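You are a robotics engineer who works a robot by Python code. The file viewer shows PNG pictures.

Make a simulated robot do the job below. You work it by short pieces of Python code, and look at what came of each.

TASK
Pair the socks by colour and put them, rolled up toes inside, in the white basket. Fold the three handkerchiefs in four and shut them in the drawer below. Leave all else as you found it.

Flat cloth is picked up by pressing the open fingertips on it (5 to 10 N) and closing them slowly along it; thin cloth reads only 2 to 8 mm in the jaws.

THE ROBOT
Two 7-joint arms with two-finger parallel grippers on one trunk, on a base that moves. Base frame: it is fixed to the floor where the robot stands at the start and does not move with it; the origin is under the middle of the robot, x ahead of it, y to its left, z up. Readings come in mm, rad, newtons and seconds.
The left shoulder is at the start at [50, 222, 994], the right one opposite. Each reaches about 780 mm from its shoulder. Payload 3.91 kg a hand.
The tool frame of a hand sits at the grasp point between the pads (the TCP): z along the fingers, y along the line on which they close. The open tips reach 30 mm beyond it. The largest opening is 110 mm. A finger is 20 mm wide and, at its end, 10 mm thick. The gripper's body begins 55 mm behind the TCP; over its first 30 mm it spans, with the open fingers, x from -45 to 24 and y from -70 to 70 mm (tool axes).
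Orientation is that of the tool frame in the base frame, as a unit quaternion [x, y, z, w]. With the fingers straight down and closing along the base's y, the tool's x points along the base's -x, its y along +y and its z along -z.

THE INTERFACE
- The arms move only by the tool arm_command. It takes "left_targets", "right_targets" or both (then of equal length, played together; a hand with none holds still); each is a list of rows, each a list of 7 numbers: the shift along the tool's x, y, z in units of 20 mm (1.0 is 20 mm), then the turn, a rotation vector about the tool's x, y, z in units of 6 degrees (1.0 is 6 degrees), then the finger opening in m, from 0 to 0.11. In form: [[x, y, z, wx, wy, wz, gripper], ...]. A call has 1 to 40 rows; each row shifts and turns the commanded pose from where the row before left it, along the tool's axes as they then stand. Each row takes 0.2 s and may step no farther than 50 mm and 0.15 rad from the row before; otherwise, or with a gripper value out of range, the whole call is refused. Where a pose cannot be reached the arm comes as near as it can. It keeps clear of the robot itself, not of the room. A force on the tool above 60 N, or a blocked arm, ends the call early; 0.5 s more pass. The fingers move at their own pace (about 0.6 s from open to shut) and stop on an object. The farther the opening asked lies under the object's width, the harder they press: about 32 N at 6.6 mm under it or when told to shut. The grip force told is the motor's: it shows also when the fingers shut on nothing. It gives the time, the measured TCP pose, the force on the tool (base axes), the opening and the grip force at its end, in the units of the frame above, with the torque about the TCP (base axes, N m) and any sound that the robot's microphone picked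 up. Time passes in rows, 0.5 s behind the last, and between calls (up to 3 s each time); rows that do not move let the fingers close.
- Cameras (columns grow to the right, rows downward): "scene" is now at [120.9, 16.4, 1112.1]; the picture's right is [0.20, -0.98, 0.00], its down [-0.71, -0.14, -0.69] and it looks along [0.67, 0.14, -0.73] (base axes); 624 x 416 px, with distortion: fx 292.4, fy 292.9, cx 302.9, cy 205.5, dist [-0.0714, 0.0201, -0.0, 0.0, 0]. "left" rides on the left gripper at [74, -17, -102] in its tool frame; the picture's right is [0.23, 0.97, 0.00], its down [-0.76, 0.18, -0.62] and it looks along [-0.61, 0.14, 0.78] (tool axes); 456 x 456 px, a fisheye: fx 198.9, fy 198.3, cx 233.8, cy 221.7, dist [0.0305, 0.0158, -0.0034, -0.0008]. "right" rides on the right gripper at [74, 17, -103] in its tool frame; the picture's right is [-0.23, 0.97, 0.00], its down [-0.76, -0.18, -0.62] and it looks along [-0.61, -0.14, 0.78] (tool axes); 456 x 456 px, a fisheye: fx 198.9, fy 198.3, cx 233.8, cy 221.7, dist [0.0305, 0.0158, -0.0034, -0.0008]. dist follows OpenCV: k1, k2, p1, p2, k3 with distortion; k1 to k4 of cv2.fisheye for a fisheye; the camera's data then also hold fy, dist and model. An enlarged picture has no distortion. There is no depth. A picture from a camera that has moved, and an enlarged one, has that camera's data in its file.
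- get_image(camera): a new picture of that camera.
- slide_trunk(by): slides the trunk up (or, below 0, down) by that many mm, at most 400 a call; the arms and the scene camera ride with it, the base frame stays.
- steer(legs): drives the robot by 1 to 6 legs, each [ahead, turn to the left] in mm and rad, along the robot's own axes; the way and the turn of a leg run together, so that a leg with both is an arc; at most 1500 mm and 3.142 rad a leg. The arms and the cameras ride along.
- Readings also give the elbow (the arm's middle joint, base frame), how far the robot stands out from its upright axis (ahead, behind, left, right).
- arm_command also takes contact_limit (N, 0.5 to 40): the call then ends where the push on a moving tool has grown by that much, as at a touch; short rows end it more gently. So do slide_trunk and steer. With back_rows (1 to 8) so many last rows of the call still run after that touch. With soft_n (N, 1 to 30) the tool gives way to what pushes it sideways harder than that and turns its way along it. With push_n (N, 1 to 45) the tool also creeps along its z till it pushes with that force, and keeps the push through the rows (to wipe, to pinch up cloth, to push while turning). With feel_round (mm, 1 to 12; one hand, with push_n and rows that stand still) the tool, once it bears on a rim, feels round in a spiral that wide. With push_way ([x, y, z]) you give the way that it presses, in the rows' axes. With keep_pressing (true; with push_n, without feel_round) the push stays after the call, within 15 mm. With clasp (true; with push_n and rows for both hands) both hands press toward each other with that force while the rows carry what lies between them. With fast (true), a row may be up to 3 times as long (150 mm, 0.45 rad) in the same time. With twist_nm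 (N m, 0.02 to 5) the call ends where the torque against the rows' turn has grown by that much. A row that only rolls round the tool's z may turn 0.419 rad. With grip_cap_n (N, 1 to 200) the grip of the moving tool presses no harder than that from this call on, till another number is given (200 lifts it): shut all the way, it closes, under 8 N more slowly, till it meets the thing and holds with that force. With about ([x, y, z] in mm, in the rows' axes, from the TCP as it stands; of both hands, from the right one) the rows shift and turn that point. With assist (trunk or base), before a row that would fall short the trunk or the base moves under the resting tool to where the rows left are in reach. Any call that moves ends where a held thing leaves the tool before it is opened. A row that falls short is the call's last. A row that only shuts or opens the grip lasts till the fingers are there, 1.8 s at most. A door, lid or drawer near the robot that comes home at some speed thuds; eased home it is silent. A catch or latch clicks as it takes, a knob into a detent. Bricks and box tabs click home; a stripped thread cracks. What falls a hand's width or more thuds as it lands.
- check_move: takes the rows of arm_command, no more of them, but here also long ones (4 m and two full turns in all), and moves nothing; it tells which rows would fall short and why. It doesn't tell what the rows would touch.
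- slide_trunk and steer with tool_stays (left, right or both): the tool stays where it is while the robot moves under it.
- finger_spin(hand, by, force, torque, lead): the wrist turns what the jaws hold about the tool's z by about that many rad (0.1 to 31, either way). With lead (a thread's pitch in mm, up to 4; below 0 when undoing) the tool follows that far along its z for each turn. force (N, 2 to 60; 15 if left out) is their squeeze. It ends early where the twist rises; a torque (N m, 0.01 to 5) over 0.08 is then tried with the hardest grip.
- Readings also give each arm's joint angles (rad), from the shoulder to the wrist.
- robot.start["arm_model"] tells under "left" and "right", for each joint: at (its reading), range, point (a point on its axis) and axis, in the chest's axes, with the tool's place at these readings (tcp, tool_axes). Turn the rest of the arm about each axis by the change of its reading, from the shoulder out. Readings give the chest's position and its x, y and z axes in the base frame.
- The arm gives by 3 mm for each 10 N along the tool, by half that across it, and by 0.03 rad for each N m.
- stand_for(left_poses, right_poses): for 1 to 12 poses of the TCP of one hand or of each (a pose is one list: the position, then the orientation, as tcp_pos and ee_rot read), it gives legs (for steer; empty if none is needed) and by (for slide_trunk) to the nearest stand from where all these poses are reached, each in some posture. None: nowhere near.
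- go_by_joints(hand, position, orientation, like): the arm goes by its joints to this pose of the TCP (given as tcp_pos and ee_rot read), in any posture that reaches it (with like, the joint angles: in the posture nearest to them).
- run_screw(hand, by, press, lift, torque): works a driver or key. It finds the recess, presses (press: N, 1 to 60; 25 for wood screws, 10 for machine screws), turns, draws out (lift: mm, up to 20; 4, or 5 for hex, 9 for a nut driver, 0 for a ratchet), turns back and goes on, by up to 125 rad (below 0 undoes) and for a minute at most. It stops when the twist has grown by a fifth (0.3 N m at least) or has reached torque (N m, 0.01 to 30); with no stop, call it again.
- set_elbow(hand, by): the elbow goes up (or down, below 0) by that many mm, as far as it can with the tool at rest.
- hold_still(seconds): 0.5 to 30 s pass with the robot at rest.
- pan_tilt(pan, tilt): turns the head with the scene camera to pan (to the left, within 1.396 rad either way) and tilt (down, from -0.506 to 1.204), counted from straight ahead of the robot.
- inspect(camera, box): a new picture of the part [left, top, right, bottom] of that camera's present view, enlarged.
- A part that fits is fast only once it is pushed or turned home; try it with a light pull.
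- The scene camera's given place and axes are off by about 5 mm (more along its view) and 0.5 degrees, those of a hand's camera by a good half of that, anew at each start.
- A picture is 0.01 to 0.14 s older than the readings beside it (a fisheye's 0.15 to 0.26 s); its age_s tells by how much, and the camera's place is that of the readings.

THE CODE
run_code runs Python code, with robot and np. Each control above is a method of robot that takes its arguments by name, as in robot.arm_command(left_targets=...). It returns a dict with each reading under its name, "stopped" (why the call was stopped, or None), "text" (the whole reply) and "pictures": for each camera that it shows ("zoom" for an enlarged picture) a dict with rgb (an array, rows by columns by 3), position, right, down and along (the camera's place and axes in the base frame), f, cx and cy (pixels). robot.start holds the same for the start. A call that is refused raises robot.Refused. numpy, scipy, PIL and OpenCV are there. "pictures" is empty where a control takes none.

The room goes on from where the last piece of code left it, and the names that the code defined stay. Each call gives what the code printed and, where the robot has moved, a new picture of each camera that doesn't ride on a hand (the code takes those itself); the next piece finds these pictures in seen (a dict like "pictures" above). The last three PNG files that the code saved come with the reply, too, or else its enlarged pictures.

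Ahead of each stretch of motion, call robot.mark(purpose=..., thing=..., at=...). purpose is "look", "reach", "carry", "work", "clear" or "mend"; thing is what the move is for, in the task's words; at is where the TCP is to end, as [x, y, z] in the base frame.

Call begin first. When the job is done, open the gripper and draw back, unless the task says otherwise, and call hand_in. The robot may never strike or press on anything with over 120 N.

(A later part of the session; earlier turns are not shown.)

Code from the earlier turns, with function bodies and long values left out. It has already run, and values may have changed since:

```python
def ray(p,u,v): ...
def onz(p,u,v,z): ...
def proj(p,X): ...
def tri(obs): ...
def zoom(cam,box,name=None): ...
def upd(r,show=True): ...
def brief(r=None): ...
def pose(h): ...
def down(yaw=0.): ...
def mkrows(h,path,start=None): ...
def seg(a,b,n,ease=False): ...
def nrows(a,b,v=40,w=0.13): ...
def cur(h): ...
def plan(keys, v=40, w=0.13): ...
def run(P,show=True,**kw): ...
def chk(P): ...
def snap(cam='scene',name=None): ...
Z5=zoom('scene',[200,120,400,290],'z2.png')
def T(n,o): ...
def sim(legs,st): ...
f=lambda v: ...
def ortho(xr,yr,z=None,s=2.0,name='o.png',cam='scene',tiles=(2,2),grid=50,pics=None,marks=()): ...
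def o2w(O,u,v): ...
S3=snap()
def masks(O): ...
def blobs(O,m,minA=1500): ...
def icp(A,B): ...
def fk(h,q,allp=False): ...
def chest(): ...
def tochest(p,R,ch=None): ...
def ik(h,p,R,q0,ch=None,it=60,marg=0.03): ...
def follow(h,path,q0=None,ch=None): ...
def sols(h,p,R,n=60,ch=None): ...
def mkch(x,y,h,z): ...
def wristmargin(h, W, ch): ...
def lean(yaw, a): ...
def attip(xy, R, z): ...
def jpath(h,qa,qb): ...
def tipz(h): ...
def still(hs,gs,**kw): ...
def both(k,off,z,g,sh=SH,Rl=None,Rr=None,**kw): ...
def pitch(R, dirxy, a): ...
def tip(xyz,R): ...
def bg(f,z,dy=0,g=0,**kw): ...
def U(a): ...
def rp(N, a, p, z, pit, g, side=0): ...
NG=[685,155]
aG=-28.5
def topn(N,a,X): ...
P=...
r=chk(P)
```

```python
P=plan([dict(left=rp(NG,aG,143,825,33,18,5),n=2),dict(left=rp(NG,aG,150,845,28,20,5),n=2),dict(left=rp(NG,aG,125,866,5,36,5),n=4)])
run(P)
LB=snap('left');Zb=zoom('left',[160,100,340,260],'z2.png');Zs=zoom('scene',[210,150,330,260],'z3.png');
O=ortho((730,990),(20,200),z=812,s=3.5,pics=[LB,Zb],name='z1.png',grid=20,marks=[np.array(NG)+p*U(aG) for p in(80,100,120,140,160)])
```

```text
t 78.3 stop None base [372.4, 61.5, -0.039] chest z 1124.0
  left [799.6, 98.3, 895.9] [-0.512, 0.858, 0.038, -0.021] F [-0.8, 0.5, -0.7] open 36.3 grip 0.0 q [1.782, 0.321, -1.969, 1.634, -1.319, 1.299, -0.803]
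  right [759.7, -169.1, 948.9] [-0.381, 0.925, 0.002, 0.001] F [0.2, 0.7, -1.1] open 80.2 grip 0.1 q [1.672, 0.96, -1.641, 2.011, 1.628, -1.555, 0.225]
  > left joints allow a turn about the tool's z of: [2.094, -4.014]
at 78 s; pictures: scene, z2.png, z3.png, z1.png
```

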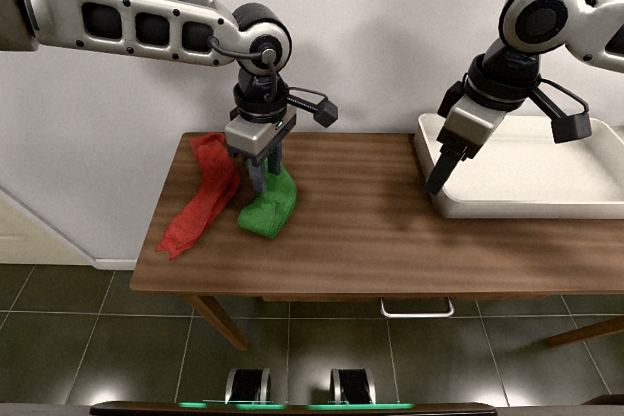

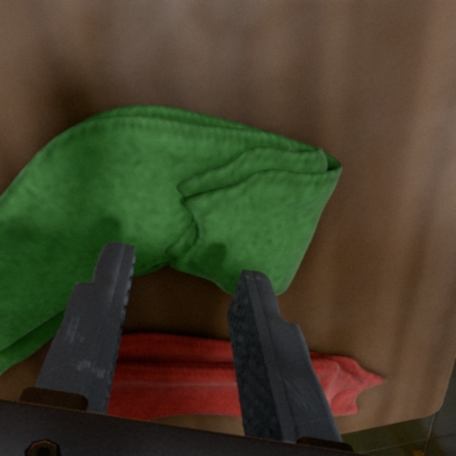

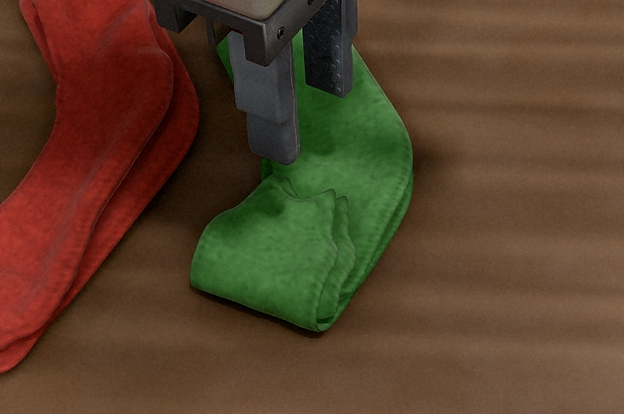

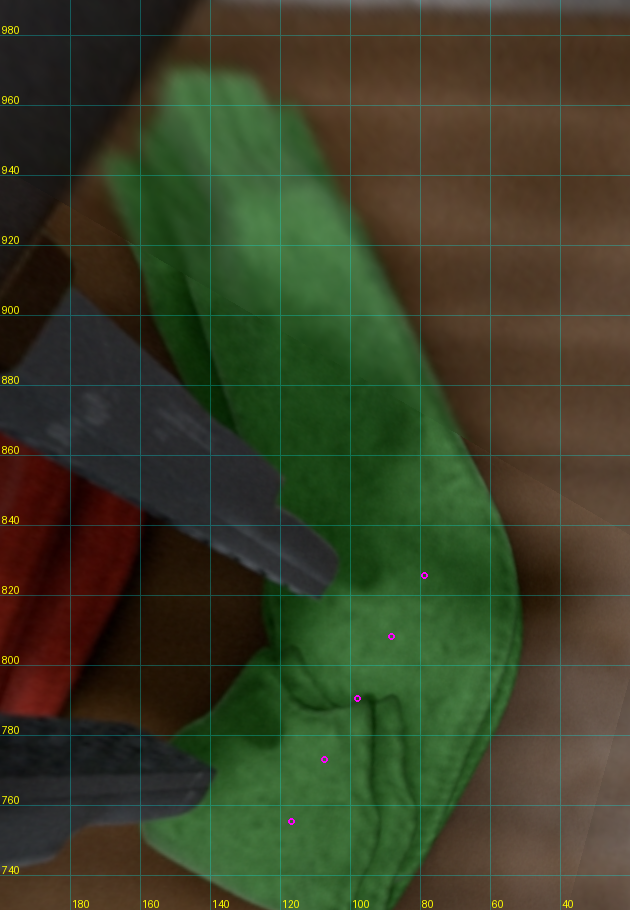

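```python
C0=np.array([737,126.]);a0=-26
robot.mark(purpose='mend',thing='green socks',at=list(map(float,rp(C0,a0,16,808.5,-30,0)[0])))
P=plan([dict(left=rp(C0,a0,2,842,-22,30),n=4),dict(left=rp(C0,a0,8,815,-30,30),n=3),dict(left=rp(C0,a0,13,811,-30,16),n=2),dict(left=rp(C0,a0,16,808.5,-30,0),n=2),dict(left=rp(C0,a0,16,808.5,-30,0),n=2)])
run(P)
zoom('left',[160,110,340,270],'z1.png')
C1=C0+[-45,2]
robot.mark(purpose='work',thing='green socks',at=list(map(float,rp(C1,-15,116,822,33,0)[0])))
P=plan([dict(left=rp(C0+[-20,1],a0,16,816,-22,0),n=2),dict(left=rp(C1,a0,18,832,-10,0),n=2),dict(left=rp(C1,-20,42,854,6,0),n=3),dict(left=rp(C1,-17,78,850,24,0),n=3)])
p_,R_,g_=rp(C1+116*U(-16),-6,0,821,33,0)
P2=dict(left=P['left']+seg(P['left'][-1],rp(C1+100*U(-16),-9,0,836,33,0),2)+seg(rp(C1+100*U(-16),-9,0,836,33,0),(p_,R_,g_),2))
r=chk(P2)
if 'every row' in r['text']:
    run(P2)
    Zb=zoom('left',[160,110,340,270],'z2.png');Zs=zoom('scene',[210,150,330,260],'z3.png');
```

```text
t 81.1 stop None base [372.4, 61.5, -0.039] chest z 1126.5
  left [738.5, 125.4, 835.0] [-0.512, 0.82, -0.218, 0.136] F [-0.8, -0.9, -1.8] open 5.7 grip 23.0 q [1.66, 0.565, -2.192, 2.279, -2.501, 1.058, 0.077]
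  right [759.5, -168.9, 949.0] [-0.381, 0.925, 0.001, 0.002] F [1.0, 1.1, -1.1] open 80.2 grip 0.2 q [1.667, 0.96, -1.642, 2.011, 1.623, -1.55, 0.225]
  > left joints allow a turn about the tool's z of: [3.491, -4.014]
CHECK 14 every row is in reach
t 84.4 stop None base [372.4, 61.5, -0.039] chest z 1124.5
  left [819.4, 94.5, 845.8] [-0.639, 0.714, 0.212, -0.192] F [1.4, -0.8, 2.3] open 5.7 grip 12.4 q [1.517, 0.077, -1.976, 0.909, -0.974, 1.66, -0.89]
  right [759.6, -168.9, 948.9] [-0.381, 0.925, 0.001, 0.002] F [0.3, 0.7, -0.2] open 80.2 grip 0.1 q [1.67, 0.96, -1.641, 2.011, 1.628, -1.553, 0.225]
  > left joints allow a turn about the tool's z of: [2.094, -4.014]
at 84 s; pictures: scene, z1.png, z2.png, z3.png
```

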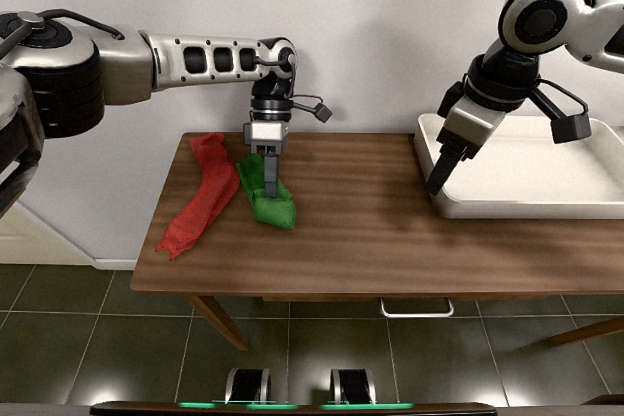

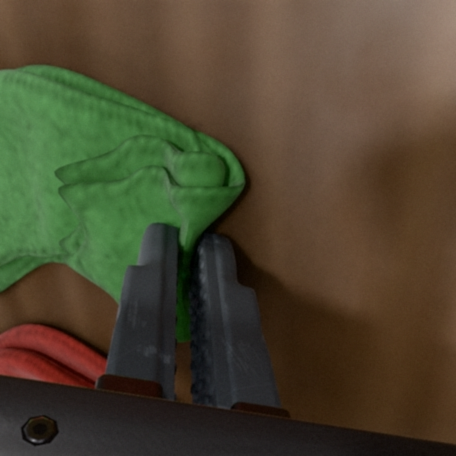

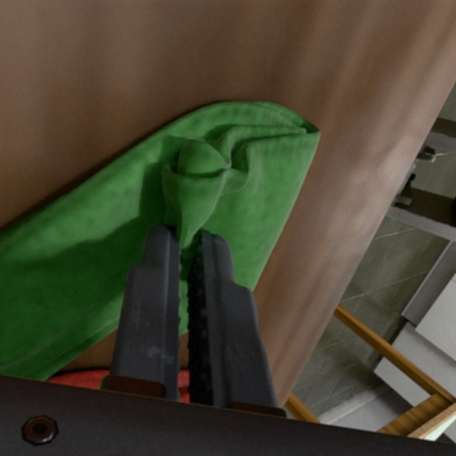

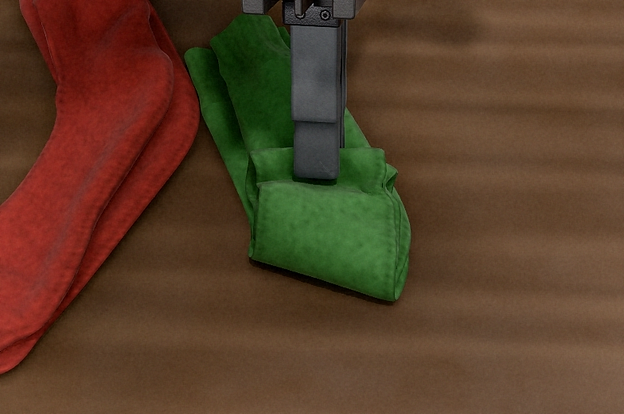

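```python
E=C1+116*U(-16)
P=plan([dict(left=rp(E,-6,4,823,33,24),n=3),dict(left=rp(E,-6,10,828,31,30),n=1),dict(left=rp(E,-6,18,856,22,34),n=2)])
run(P)
LB=snap('left');Zb=zoom('left',[160,100,340,260],'z2.png');Zs=zoom('scene',[210,140,330,250],'z3.png');
O=ortho((710,960),(20,210),z=812,s=3.5,pics=[LB,Zb],name='z1.png',grid=20)
```

```text
t 86.2 stop None base [372.4, 61.5, -0.039] chest z 1125.0
  left [832.3, 92.8, 884.2] [-0.658, 0.729, 0.141, -0.126] F [1.7, -1.0, -0.1] open 33.7 grip 0.1 q [1.667, 0.162, -1.986, 1.14, -1.023, 1.513, -0.77]
  right [759.7, -168.9, 948.8] [-0.381, 0.925, 0.002, 0.001] F [0.6, 0.7, 0.2] open 80.2 grip 0.0 q [1.67, 0.96, -1.641, 2.011, 1.627, -1.553, 0.225]
  > left joints allow a turn about the tool's z of: [2.269, -4.014]
at 86 s; pictures: scene, z2.png, z3.png, z1.png
```

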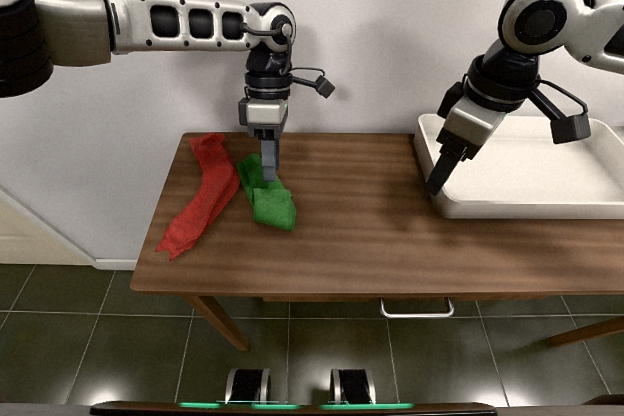

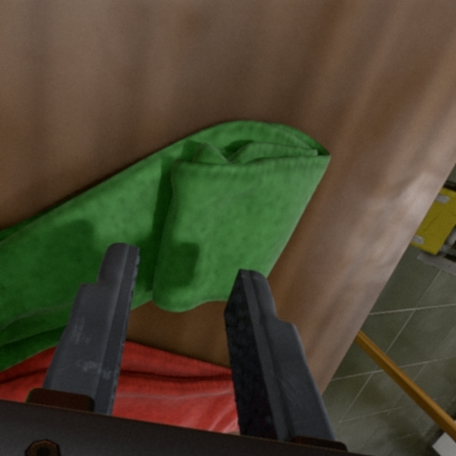

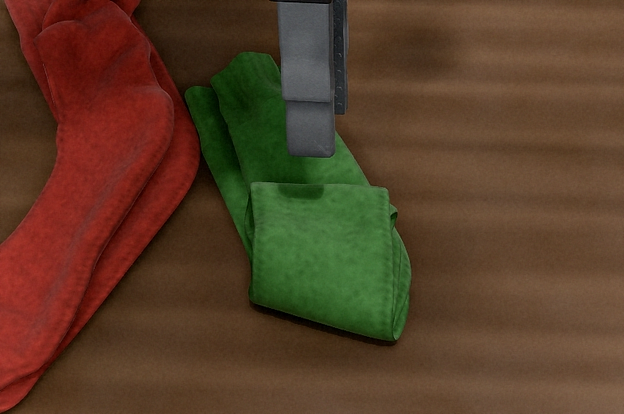

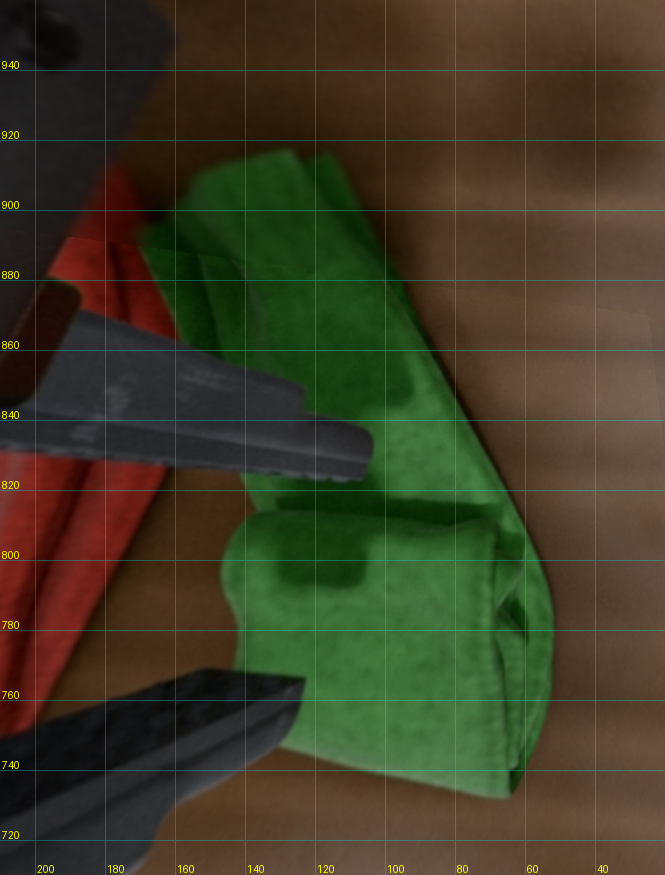

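```python
C0=np.array([739.5,99.]);a0=-13
robot.mark(purpose='work',thing='green socks',at=list(map(float,rp([822,96],27,0,828,33,0)[0])))
P=plan([dict(left=rp(C0,a0,30,860,-8,34),n=4),dict(left=rp(C0,a0,4,836,-26,34),n=3),dict(left=rp(C0,a0,8,816,-30,34),n=2),dict(left=rp(C0,a0,14,812,-30,18),n=2),dict(left=rp(C0,a0,18,809.5,-30,0),n=2),dict(left=rp(C0,a0,18,809.5,-30,0),n=2)])
run(P)
zoom('left',[160,110,340,270],'z1.png')
C1=C0+[-48,-28]
keys=[dict(left=rp(C0+[-22,-13],a0,18,817,-22,0),n=2),dict(left=rp(C1,a0+5,20,836,-10,0),n=2),dict(left=rp(C1+45*U(5),5,0,864,6,0),n=3),dict(left=rp(C1+86*U(9),16,0,862,24,0),n=3),
      dict(left=rp(C1+115*U(11),23,0,846,33,0),n=2),dict(left=rp(C1+132*U(11.5),27,0,829,33,0),n=2)]
P=plan(keys);r=chk(P)
if 'every row' in r['text']:
    run(P)
    Zb=zoom('left',[160,110,340,270],'z2.png');Zs=zoom('scene',[220,150,340,260],'z3.png');
```

```text
t 89.5 stop None base [372.4, 61.5, -0.039] chest z 1123.3
  left [743.0, 98.2, 835.3] [-0.602, 0.755, -0.203, 0.163] F [-1.8, 0.3, -1.5] open 4.5 grip 24.0 q [1.806, 0.271, -2.286, 2.206, -2.377, 1.096, 0.496]
  right [759.5, -168.9, 949.0] [-0.381, 0.925, 0.001, 0.002] F [0.9, 0.0, 0.3] open 80.2 grip 0.0 q [1.672, 0.96, -1.639, 2.011, 1.63, -1.557, 0.225]
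  > left joints allow a turn about the tool's z of: [3.84, -3.491]
CHECK 14 every row is in reach
t 93.0 stop None base [372.4, 61.5, -0.039] chest z 1124.8
  left [835.3, 104.8, 853.3] [0.818, -0.5, -0.15, 0.243] F [1.2, -0.4, 0.2] open 3.9 grip 12.0 q [1.522, 0.281, -1.915, 1.054, -0.876, 1.45, -0.428]
  right [759.5, -169.0, 949.0] [-0.381, 0.925, 0.001, 0.002] F [0.4, -0.1, 0.2] open 80.2 grip 0.0 q [1.67, 0.96, -1.641, 2.011, 1.627, -1.553, 0.225]
  > left joints allow a turn about the tool's z of: [2.618, -3.665]
at 93 s; pictures: scene, z1.png, z2.png, z3.png
```

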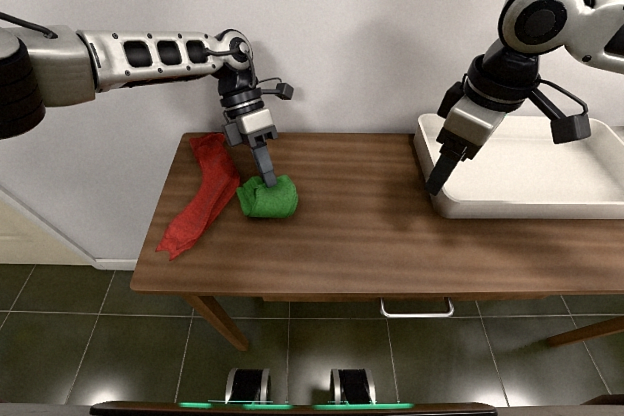

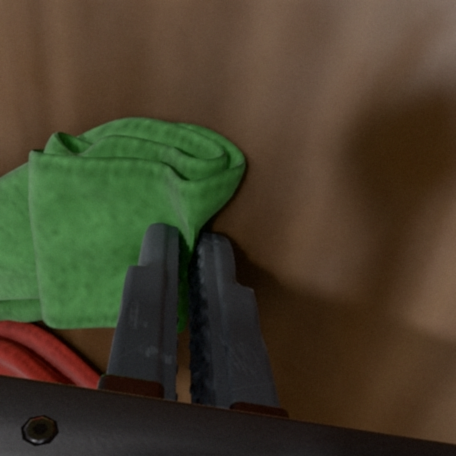

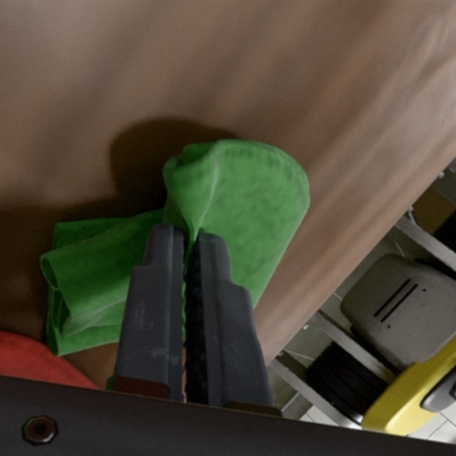

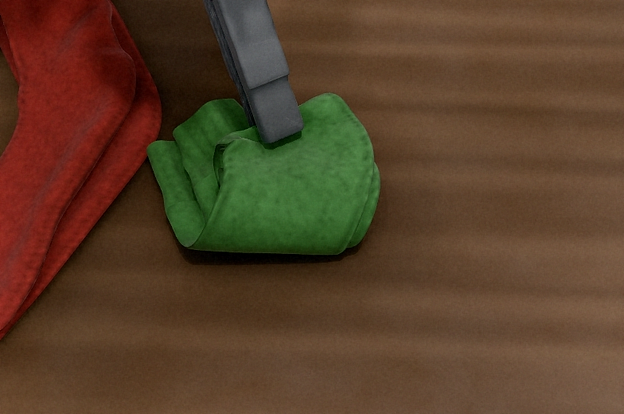

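```python
O=ortho((730,900),(20,210),z=806,s=4,pics=[snap('left'),Zb],name='z1.png',grid=20)
O=ortho((730,900),(20,210),z=806,s=4,pics=[snap(),Zs],name='z2.png',grid=20)
```

```text
at 93 s; pictures: z1.png, z2.png
```

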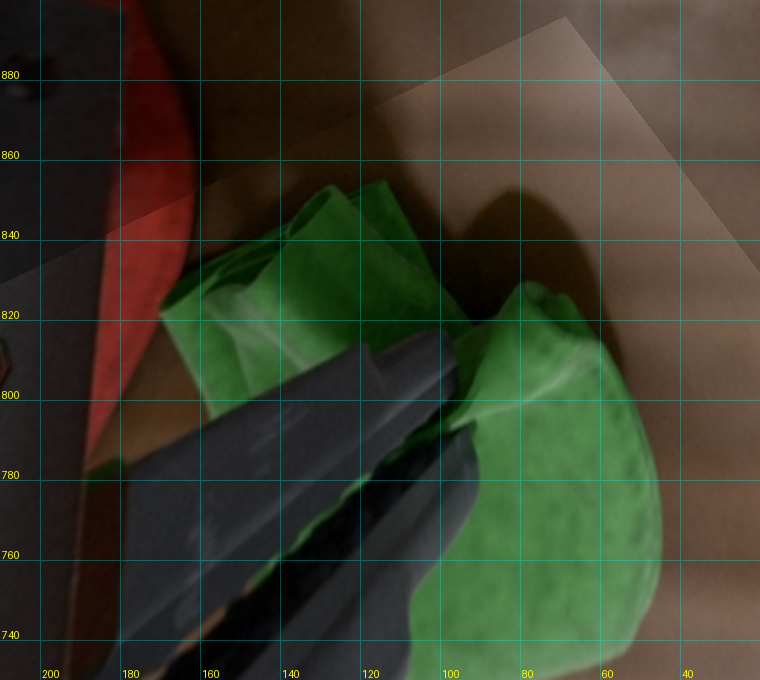

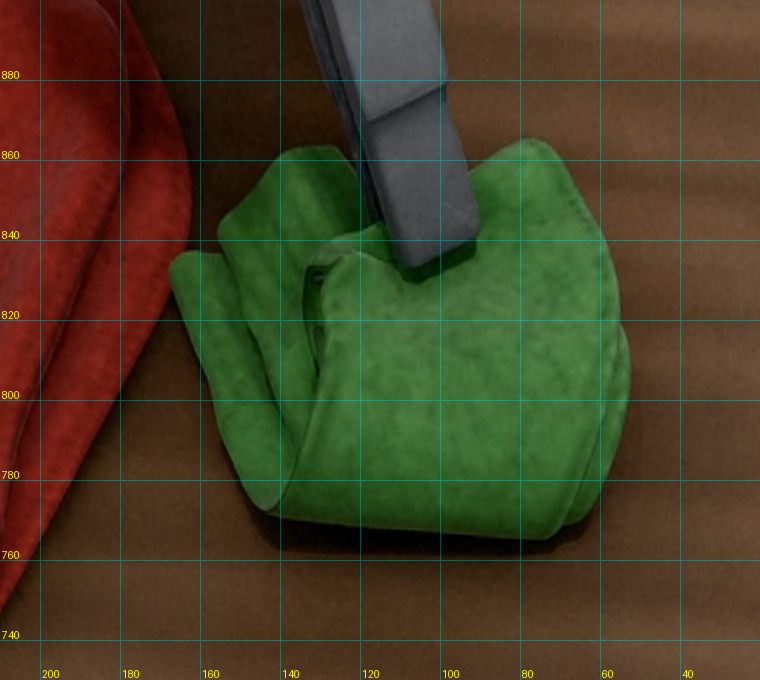

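```python
P=plan([dict(left=rp([822,106],32,0,843,33,0),n=1),dict(left=rp([826,126],42,0,842,33,0),n=2),dict(left=rp([834,134],44,0,824,33,0),n=2)])
r=chk(P);run(P)
Zb=zoom('left',[160,110,340,270],'z2.png');Zs=zoom('scene',[210,150,330,260],'z3.png');
```

```text
CHECK 5 every row is in reach
t 94.4 stop None base [372.4, 61.5, -0.039] chest z 1126.1
  left [845.5, 145.0, 849.1] [0.882, -0.377, -0.11, 0.261] F [-0.4, 0.0, 0.9] open 3.8 grip 11.8 q [1.541, 0.464, -1.946, 1.192, -0.846, 1.288, -0.251]
  right [759.5, -168.9, 948.9] [-0.381, 0.925, 0.002, 0.001] F [0.5, -0.1, -0.9] open 80.2 grip 0.1 q [1.667, 0.96, -1.642, 2.012, 1.625, -1.55, 0.225]
  > left joints allow a turn about the tool's z of: [2.793, -3.491]
at 95 s; pictures: scene, z2.png, z3.png
```

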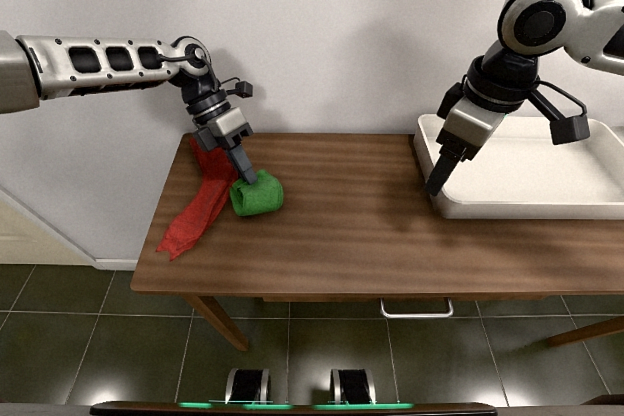

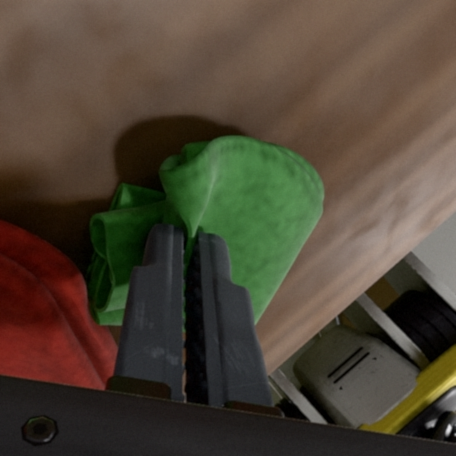

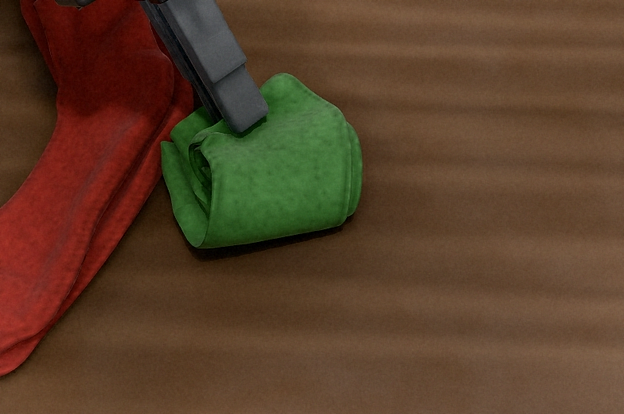

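```python
E=np.array([834,134.])
robot.mark(purpose='clear',thing='green socks',at=[850,160,890])
P=plan([dict(left=rp(E,44,3,823,33,22),n=3),dict(left=rp(E,44,10,829,31,28),n=1),dict(left=rp(E,44,22,862,22,34),n=2)])
run(P)
LB=snap('left');Zb=zoom('left',[160,100,340,260],'z2.png');Zs=zoom('scene',[210,150,330,260],'z3.png');
```

```text
t 96.7 stop None base [372.4, 61.5, -0.039] chest z 1126.0
  left [858.8, 157.5, 889.9] [0.905, -0.381, -0.074, 0.174] F [-0.9, -1.3, -0.8] open 33.6 grip 0.1 q [1.696, 0.485, -1.99, 1.312, -0.963, 1.274, -0.106]
  right [759.6, -168.9, 948.8] [-0.381, 0.925, 0.002, 0.001] F [0.9, 0.6, -0.4] open 80.2 grip 0.1 q [1.667, 0.96, -1.642, 2.011, 1.625, -1.55, 0.225]
  > left joints allow a turn about the tool's z of: [2.967, -3.316]
at 97 s; pictures: scene, z2.png, z3.png
```

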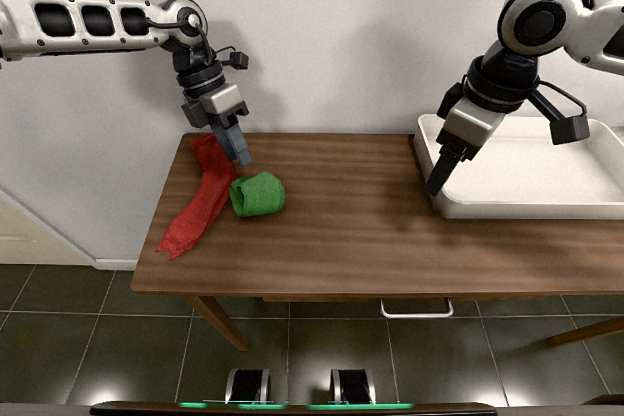

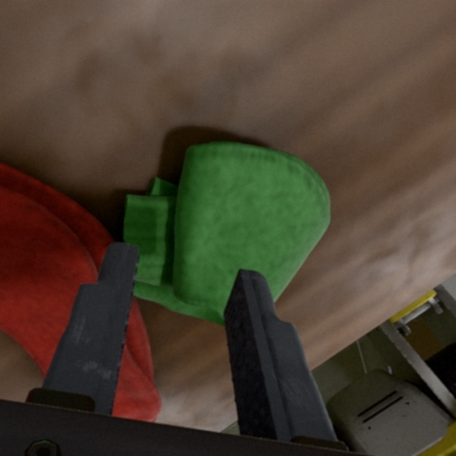

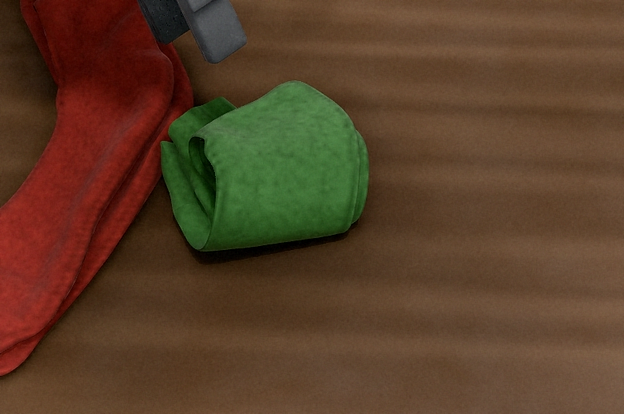

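```python
O=ortho((730,900),(20,210),z=815,s=4,pics=[LB,Zb],name='z1.png',grid=20)
O=ortho((730,900),(20,210),z=815,s=4,pics=[snap(),Zs],name='z2.png',grid=20)
T('basket FL',[(Z5,196,165),(S3,445,203)])
T('basket BL',[(Z5,149,87),(S3,420,117)])
O=ortho((700,1020),(-640,-160),z=865,s=2,pics=[S3],name='z3.png',grid=50)
```

```text
basket FL [ 756. -194.  854.] [array([-4.2,  5.7]), array([ 4.2, -2.6])]
basket BL [ 961. -202.  861.] [array([-0.2,  0.4]), array([ 0.2, -0.2])]
at 97 s; pictures: z1.png, z2.png, z3.png
```

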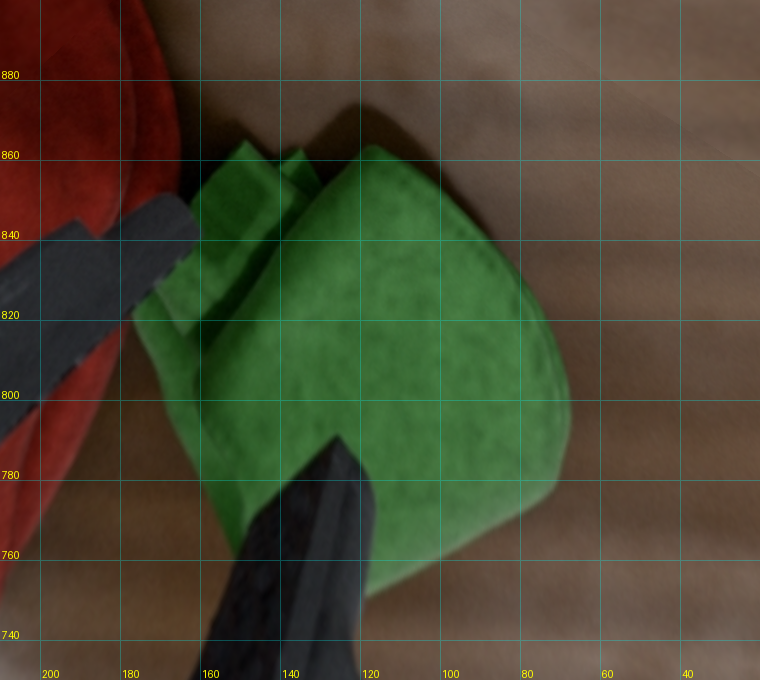

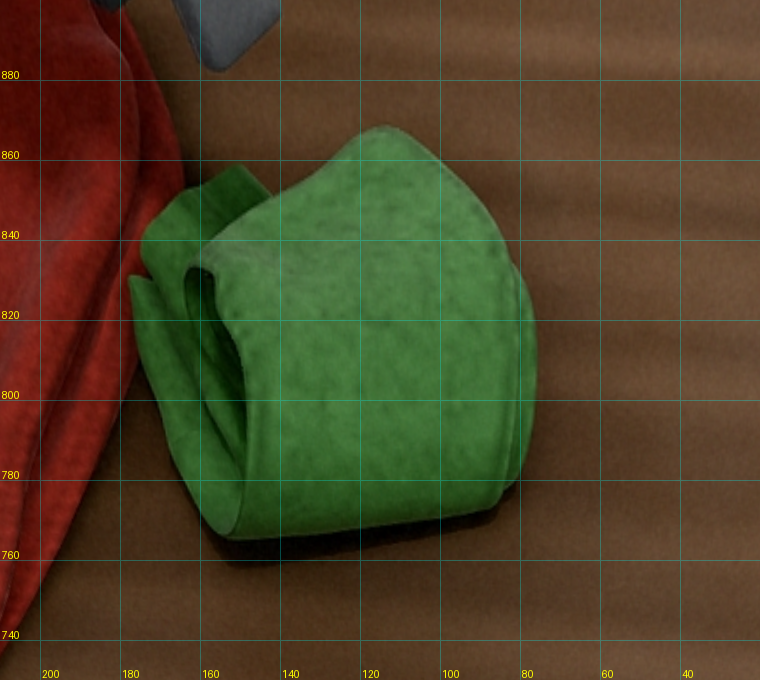

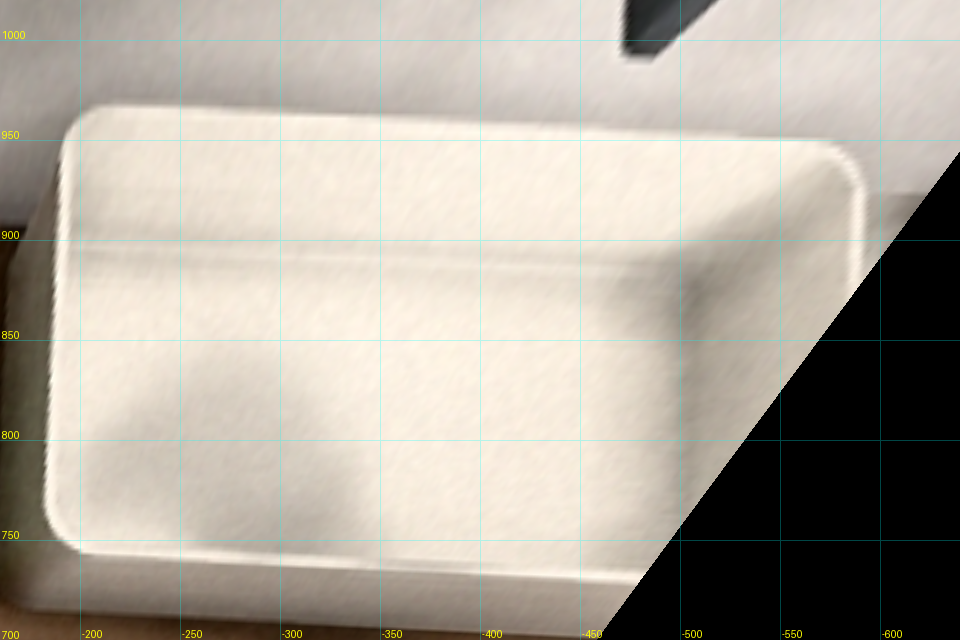

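```python
O=ortho((650,1000),(140,310),z=805,s=3,tiles=(2,1),name='z2.png',grid=20)
NR=[696,268];aR=-29
GC=np.array([812,118.])
robot.mark(purpose='reach',thing='green socks',at=[812,118,833])
P=plan([dict(left=rp([790,220],10,0,885,8,44),right=(tip([790,-40,905],down(80)),down(80),100),n=5),dict(left=rp(NR,aR,21,865,0,54),right=rp(GC,25,0,862,0,106),n=6)])
r=chk(P)
if 'every row' in r['text']:
    run(P)
    RB=snap('right');LB=snap('left')
    O=ortho((730,900),(20,210),z=806,s=4,pics=[RB,zoom('right',[130,80,330,260])],name='z1.png',grid=20,marks=[GC+p*U(25)+s*U(115) for p in(-53,53,63) for s in(-10,10)])
    O=ortho((650,850),(140,310),z=805,s=4,pics=[LB,zoom('left',[130,80,330,260])],name='z3.png',grid=20,marks=[NR])
```

```text
CHECK 11 every row is in reach
t 99.6 stop None base [372.4, 61.5, -0.039] chest z 1122.9
  left [714.2, 257.8, 895.0] [-0.506, 0.863, -0.002, -0.004] F [-0.2, 0.1, -1.7] open 53.6 grip 0.0 q [1.946, 0.979, -2.149, 2.253, -1.566, 1.234, -0.826]
  right [811.0, 118.8, 891.3] [0.845, -0.535, -0.002, 0.001] F [-0.4, -0.2, -0.4] open 106.3 grip 0.1 q [1.534, -0.017, -1.665, 1.3, 1.564, -1.473, -0.735]
  > left joints allow a turn about the tool's z of: [2.094, -3.84]
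  > right joints allow a turn about the tool's z of: [3.665, -2.269]
at 100 s; pictures: scene, z2.png, z1.png, z3.png
```

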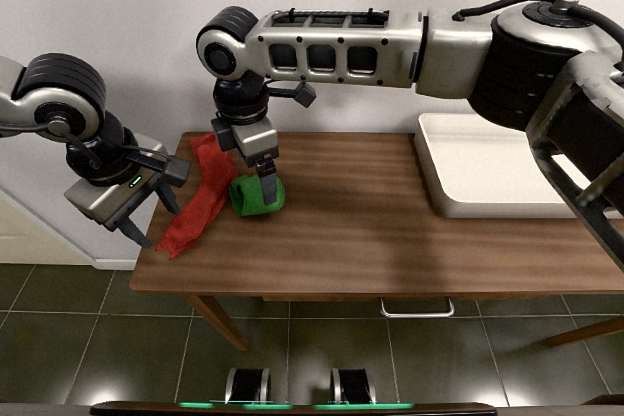

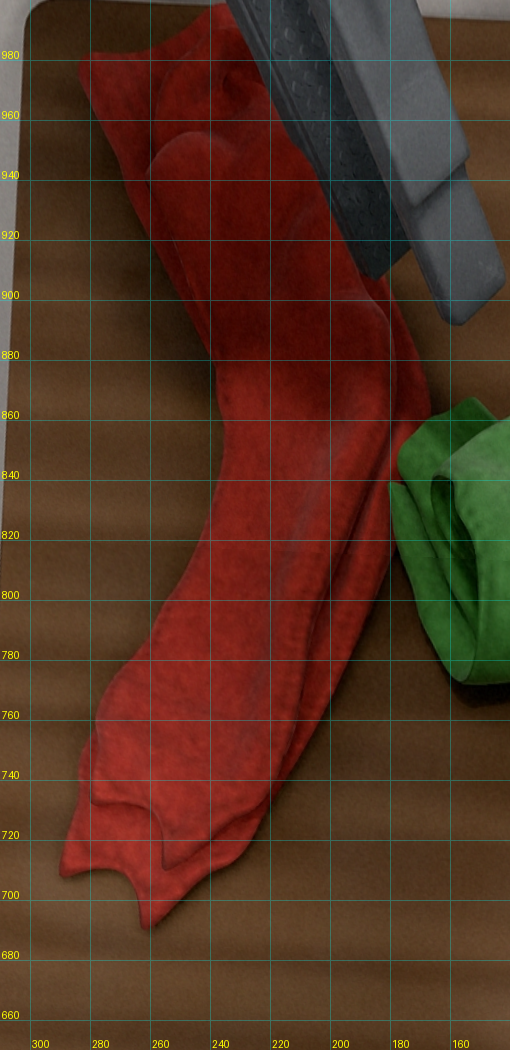

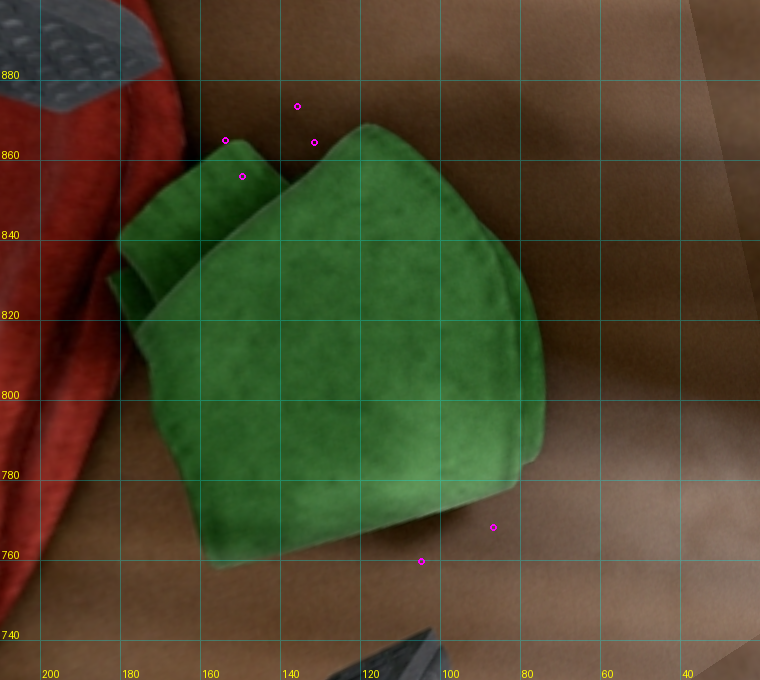

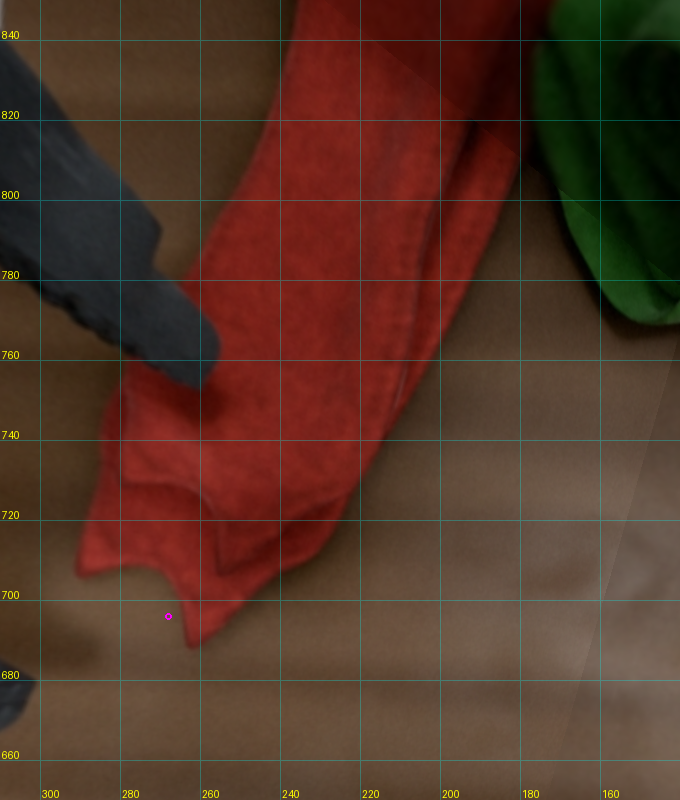

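```python
GC2=GC+3*U(25)
run(plan([dict(right=rp(GC2,25,0,830,0,110),n=2),dict(right=rp(GC2,25,0,803,0,110),n=2)]),show=False)
P=plan([dict(right=rp(GC2,25,-4,803,0,40),n=6),dict(right=rp(GC2,25,-4,803,0,0),n=2),dict(right=rp(GC2,25,-4,803,0,0),n=1)])
run(P,grip_cap_n=6)
zoom('right',[130,80,330,280],'z1.png');zoom('scene',[210,150,330,260],'z3.png');
```

```text
t 107.6 stop None base [372.4, 61.5, -0.039] chest z 1122.9
  left [714.3, 257.6, 895.0] [-0.506, 0.863, -0.002, -0.004] F [-0.3, 0.1, -1.5] open 53.6 grip 0.0 q [1.946, 0.977, -2.149, 2.253, -1.564, 1.234, -0.826]
  right [811.3, 117.6, 833.7] [0.842, -0.539, 0.0, 0.001] F [-0.3, -0.1, 1.1] open 22.1 grip 3.5 q [1.428, -0.031, -1.719, 1.251, 1.478, -1.393, -0.742]
  > right joints allow a turn about the tool's z of: [4.189, -2.269]
at 108 s; pictures: scene, z1.png, z3.png
```

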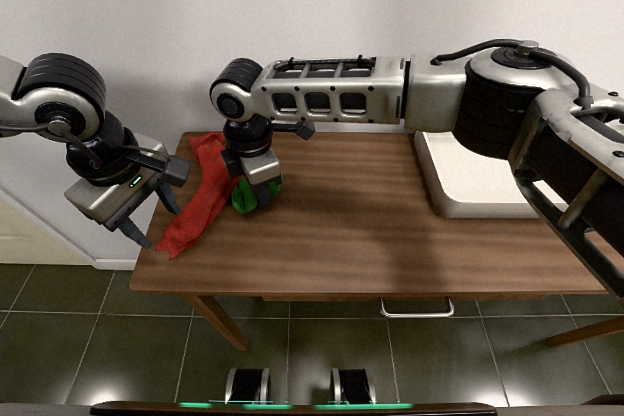

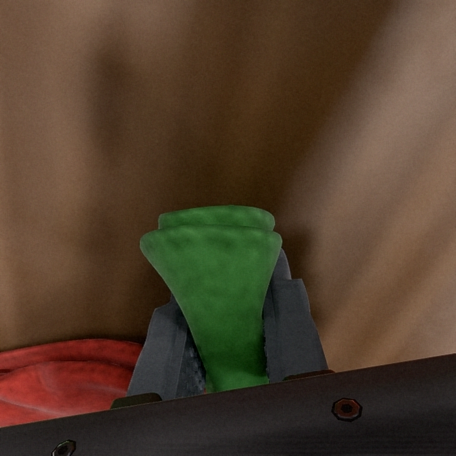

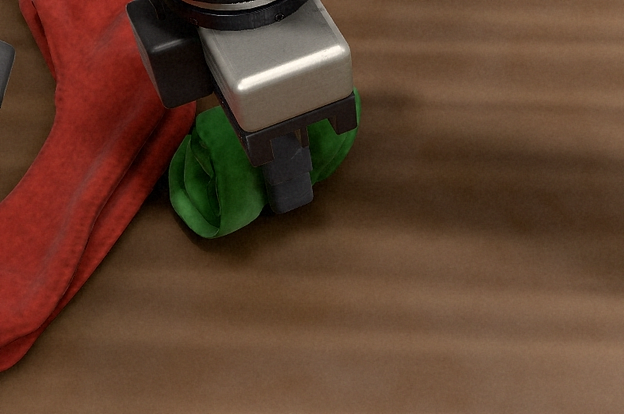

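```python
BG=np.array([842,-455.])
robot.mark(purpose='carry',thing='green socks',at=list(map(float,rp(BG,80,0,820,30,0)[0])))
P=plan([dict(right=rp([810,105],26,0,835,0,0),n=2),dict(right=rp([812,30],32,0,893,2,0),n=3),dict(right=rp([832,-270],62,0,900,14,0),n=8),dict(right=rp([840,-420],78,0,870,26,0),n=4),dict(right=rp(BG,80,0,835,30,0),n=2),dict(right=rp(BG,80,0,822,30,0),n=1)])
r=chk(P)
if 'every row' in r['text']:
    run(P)
    zoom('right',[130,80,330,280],'z1.png');zoom('scene',[470,100,624,240],'z3.png');
```

```text
CHECK 20 every row is in reach
t 112.8 stop None base [372.4, 61.5, -0.039] chest z 1124.6
  left [714.3, 257.6, 894.9] [-0.507, 0.862, -0.002, -0.004] F [-0.4, -0.3, -0.5] open 53.6 grip 0.0 q [1.943, 0.977, -2.15, 2.251, -1.569, 1.23, -0.824]
  right [847.3, -439.9, 847.5] [0.962, -0.083, -0.024, 0.259] F [1.7, -0.8, -1.2] open 19.3 grip 4.5 q [1.539, 0.918, -1.923, 1.234, 1.206, -1.463, -2.599]
  > right joints allow a turn about the tool's z of: [5.76, -0.349]
at 113 s; pictures: scene, z1.png, z3.png
```

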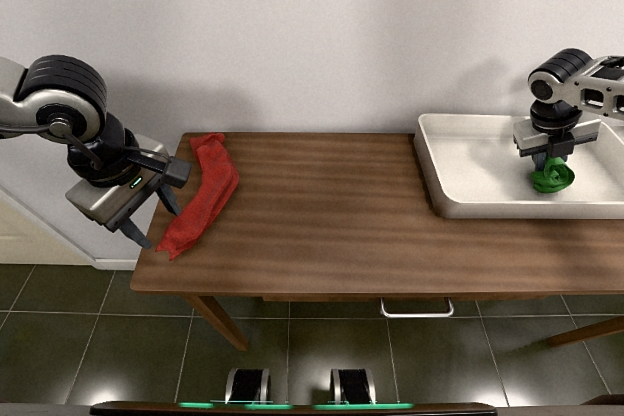

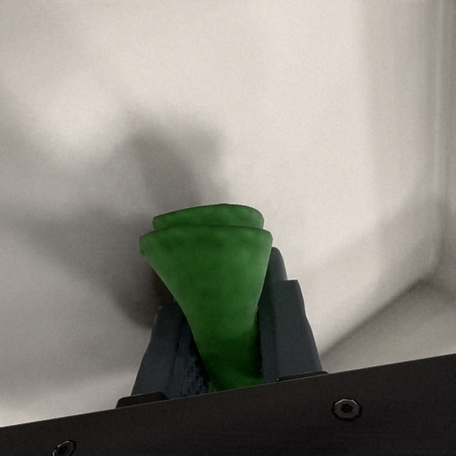

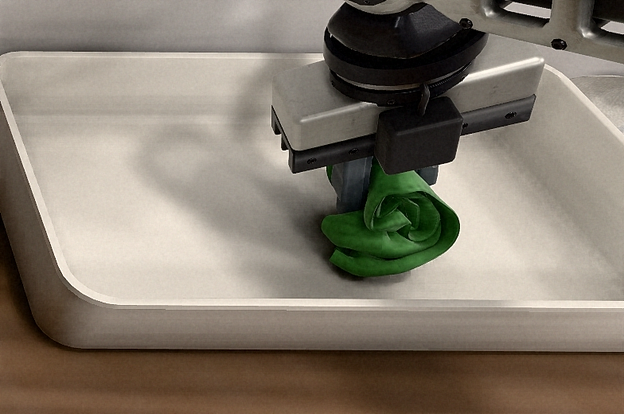

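```python
robot.mark(purpose='clear',thing='green socks',at=list(map(float,rp(BG,80,35,900,20,0)[0])))
P=plan([dict(right=rp(BG,80,4,821,30,30),n=2),dict(right=rp(BG,80,8,829,30,64),n=3),dict(right=rp(BG,80,16,842,29,76),n=2),dict(right=rp(BG,80,45,900,20,80),n=3)])
run(P)
zoom('right',[130,80,330,280],'z1.png');zoom('scene',[500,130,610,220],'z3.png');
```

```text
t 115.3 stop None base [372.4, 61.5, -0.039] chest z 1124.6
  left [714.4, 257.6, 894.9] [-0.507, 0.862, -0.002, -0.004] F [-0.4, -0.4, -0.6] open 53.6 grip 0.1 q [1.943, 0.977, -2.15, 2.251, -1.569, 1.23, -0.824]
  right [851.5, -400.8, 928.9] [0.982, -0.083, -0.014, 0.171] F [0.9, 0.9, -1.5] open 79.0 grip 0.1 q [1.676, 0.981, -1.791, 1.346, 1.353, -1.616, -2.649]
  > right joints allow a turn about the tool's z of: [5.585, -0.349]
at 115 s; pictures: scene, z1.png, z3.png
```

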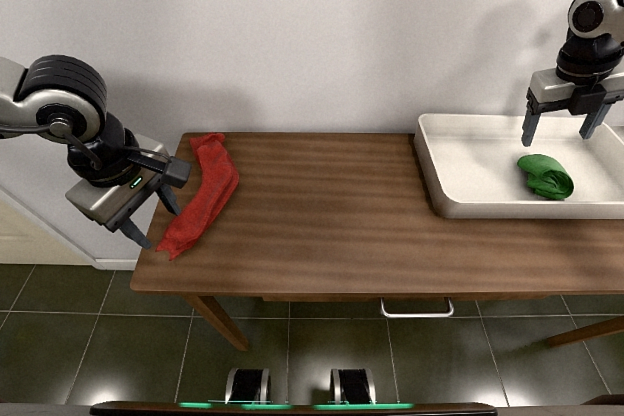

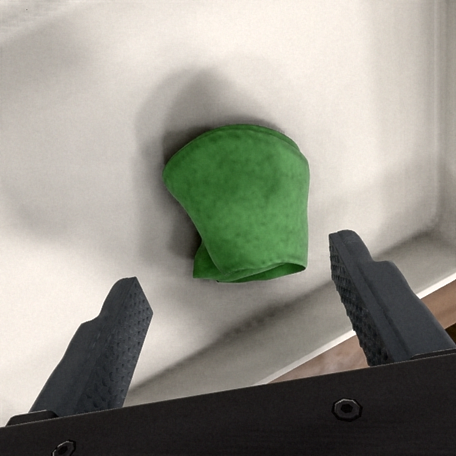

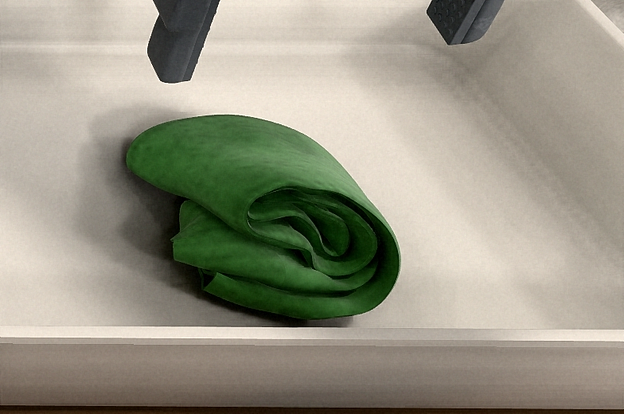

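```python
NR=np.array([705,271.]);aR=-27.5
robot.mark(purpose='reach',thing='red socks',at=list(map(float,rp(NR,aR,22,803,0,44)[0])))
run(plan([dict(left=rp(NR,aR,22,825,0,48),n=2),dict(left=rp(NR,aR,22,805,0,48),n=2)]),show=False)
robot.mark(purpose='work',thing='red socks',at=list(map(float,rp(NR,aR,86,823,40,0)[0])))
r=still(['left'],[48,48,48,41,34,27,20,13,6,0],push_n=7,grip_cap_n=14)
zoom('left',[150,110,330,270],'z1.png')
run(plan([dict(left=rp(NR,aR,25,818,6,0),n=1),dict(left=rp(NR,aR,39,834,16,0),n=2)]))
zoom('left',[150,110,330,270],'z2.png');zoom('scene',[140,170,250,280],'z3.png');
```

```text
t 120.8 stop None base [372.4, 61.5, -0.039] chest z 1125.3
  left [725.4, 261.2, 833.5] [-0.516, 0.857, -0.005, 0.006] F [0.7, -1.1, 6.5] open 5.0 grip 12.2 q [1.74, 0.944, -2.161, 2.164, -1.763, 1.136, -0.78]
  right [851.1, -401.0, 928.6] [0.981, -0.084, -0.014, 0.171] F [1.2, 0.0, -1.5] open 79.0 grip 0.0 q [1.674, 0.979, -1.792, 1.344, 1.351, -1.614, -2.648]
  > left joints allow a turn about the tool's z of: [2.269, -3.84]
tipz [np.float64(803.5)]
t 121.9 stop None base [372.4, 61.5, -0.039] chest z 1125.3
  left [746.1, 249.6, 859.0] [-0.515, 0.845, 0.126, -0.077] F [1.1, -0.8, 0.2] open 4.8 grip 12.5 q [1.749, 0.728, -2.086, 1.876, -1.374, 1.389, -0.949]
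  right [851.3, -400.6, 928.9] [0.981, -0.084, -0.014, 0.171] F [1.9, 0.6, -1.0] open 79.0 grip 0.1 q [1.674, 0.979, -1.792, 1.344, 1.351, -1.614, -2.648]
  > left joints allow a turn about the tool's z of: [2.094, -4.014]
at 122 s; pictures: scene, z1.png, z2.png, z3.png
```

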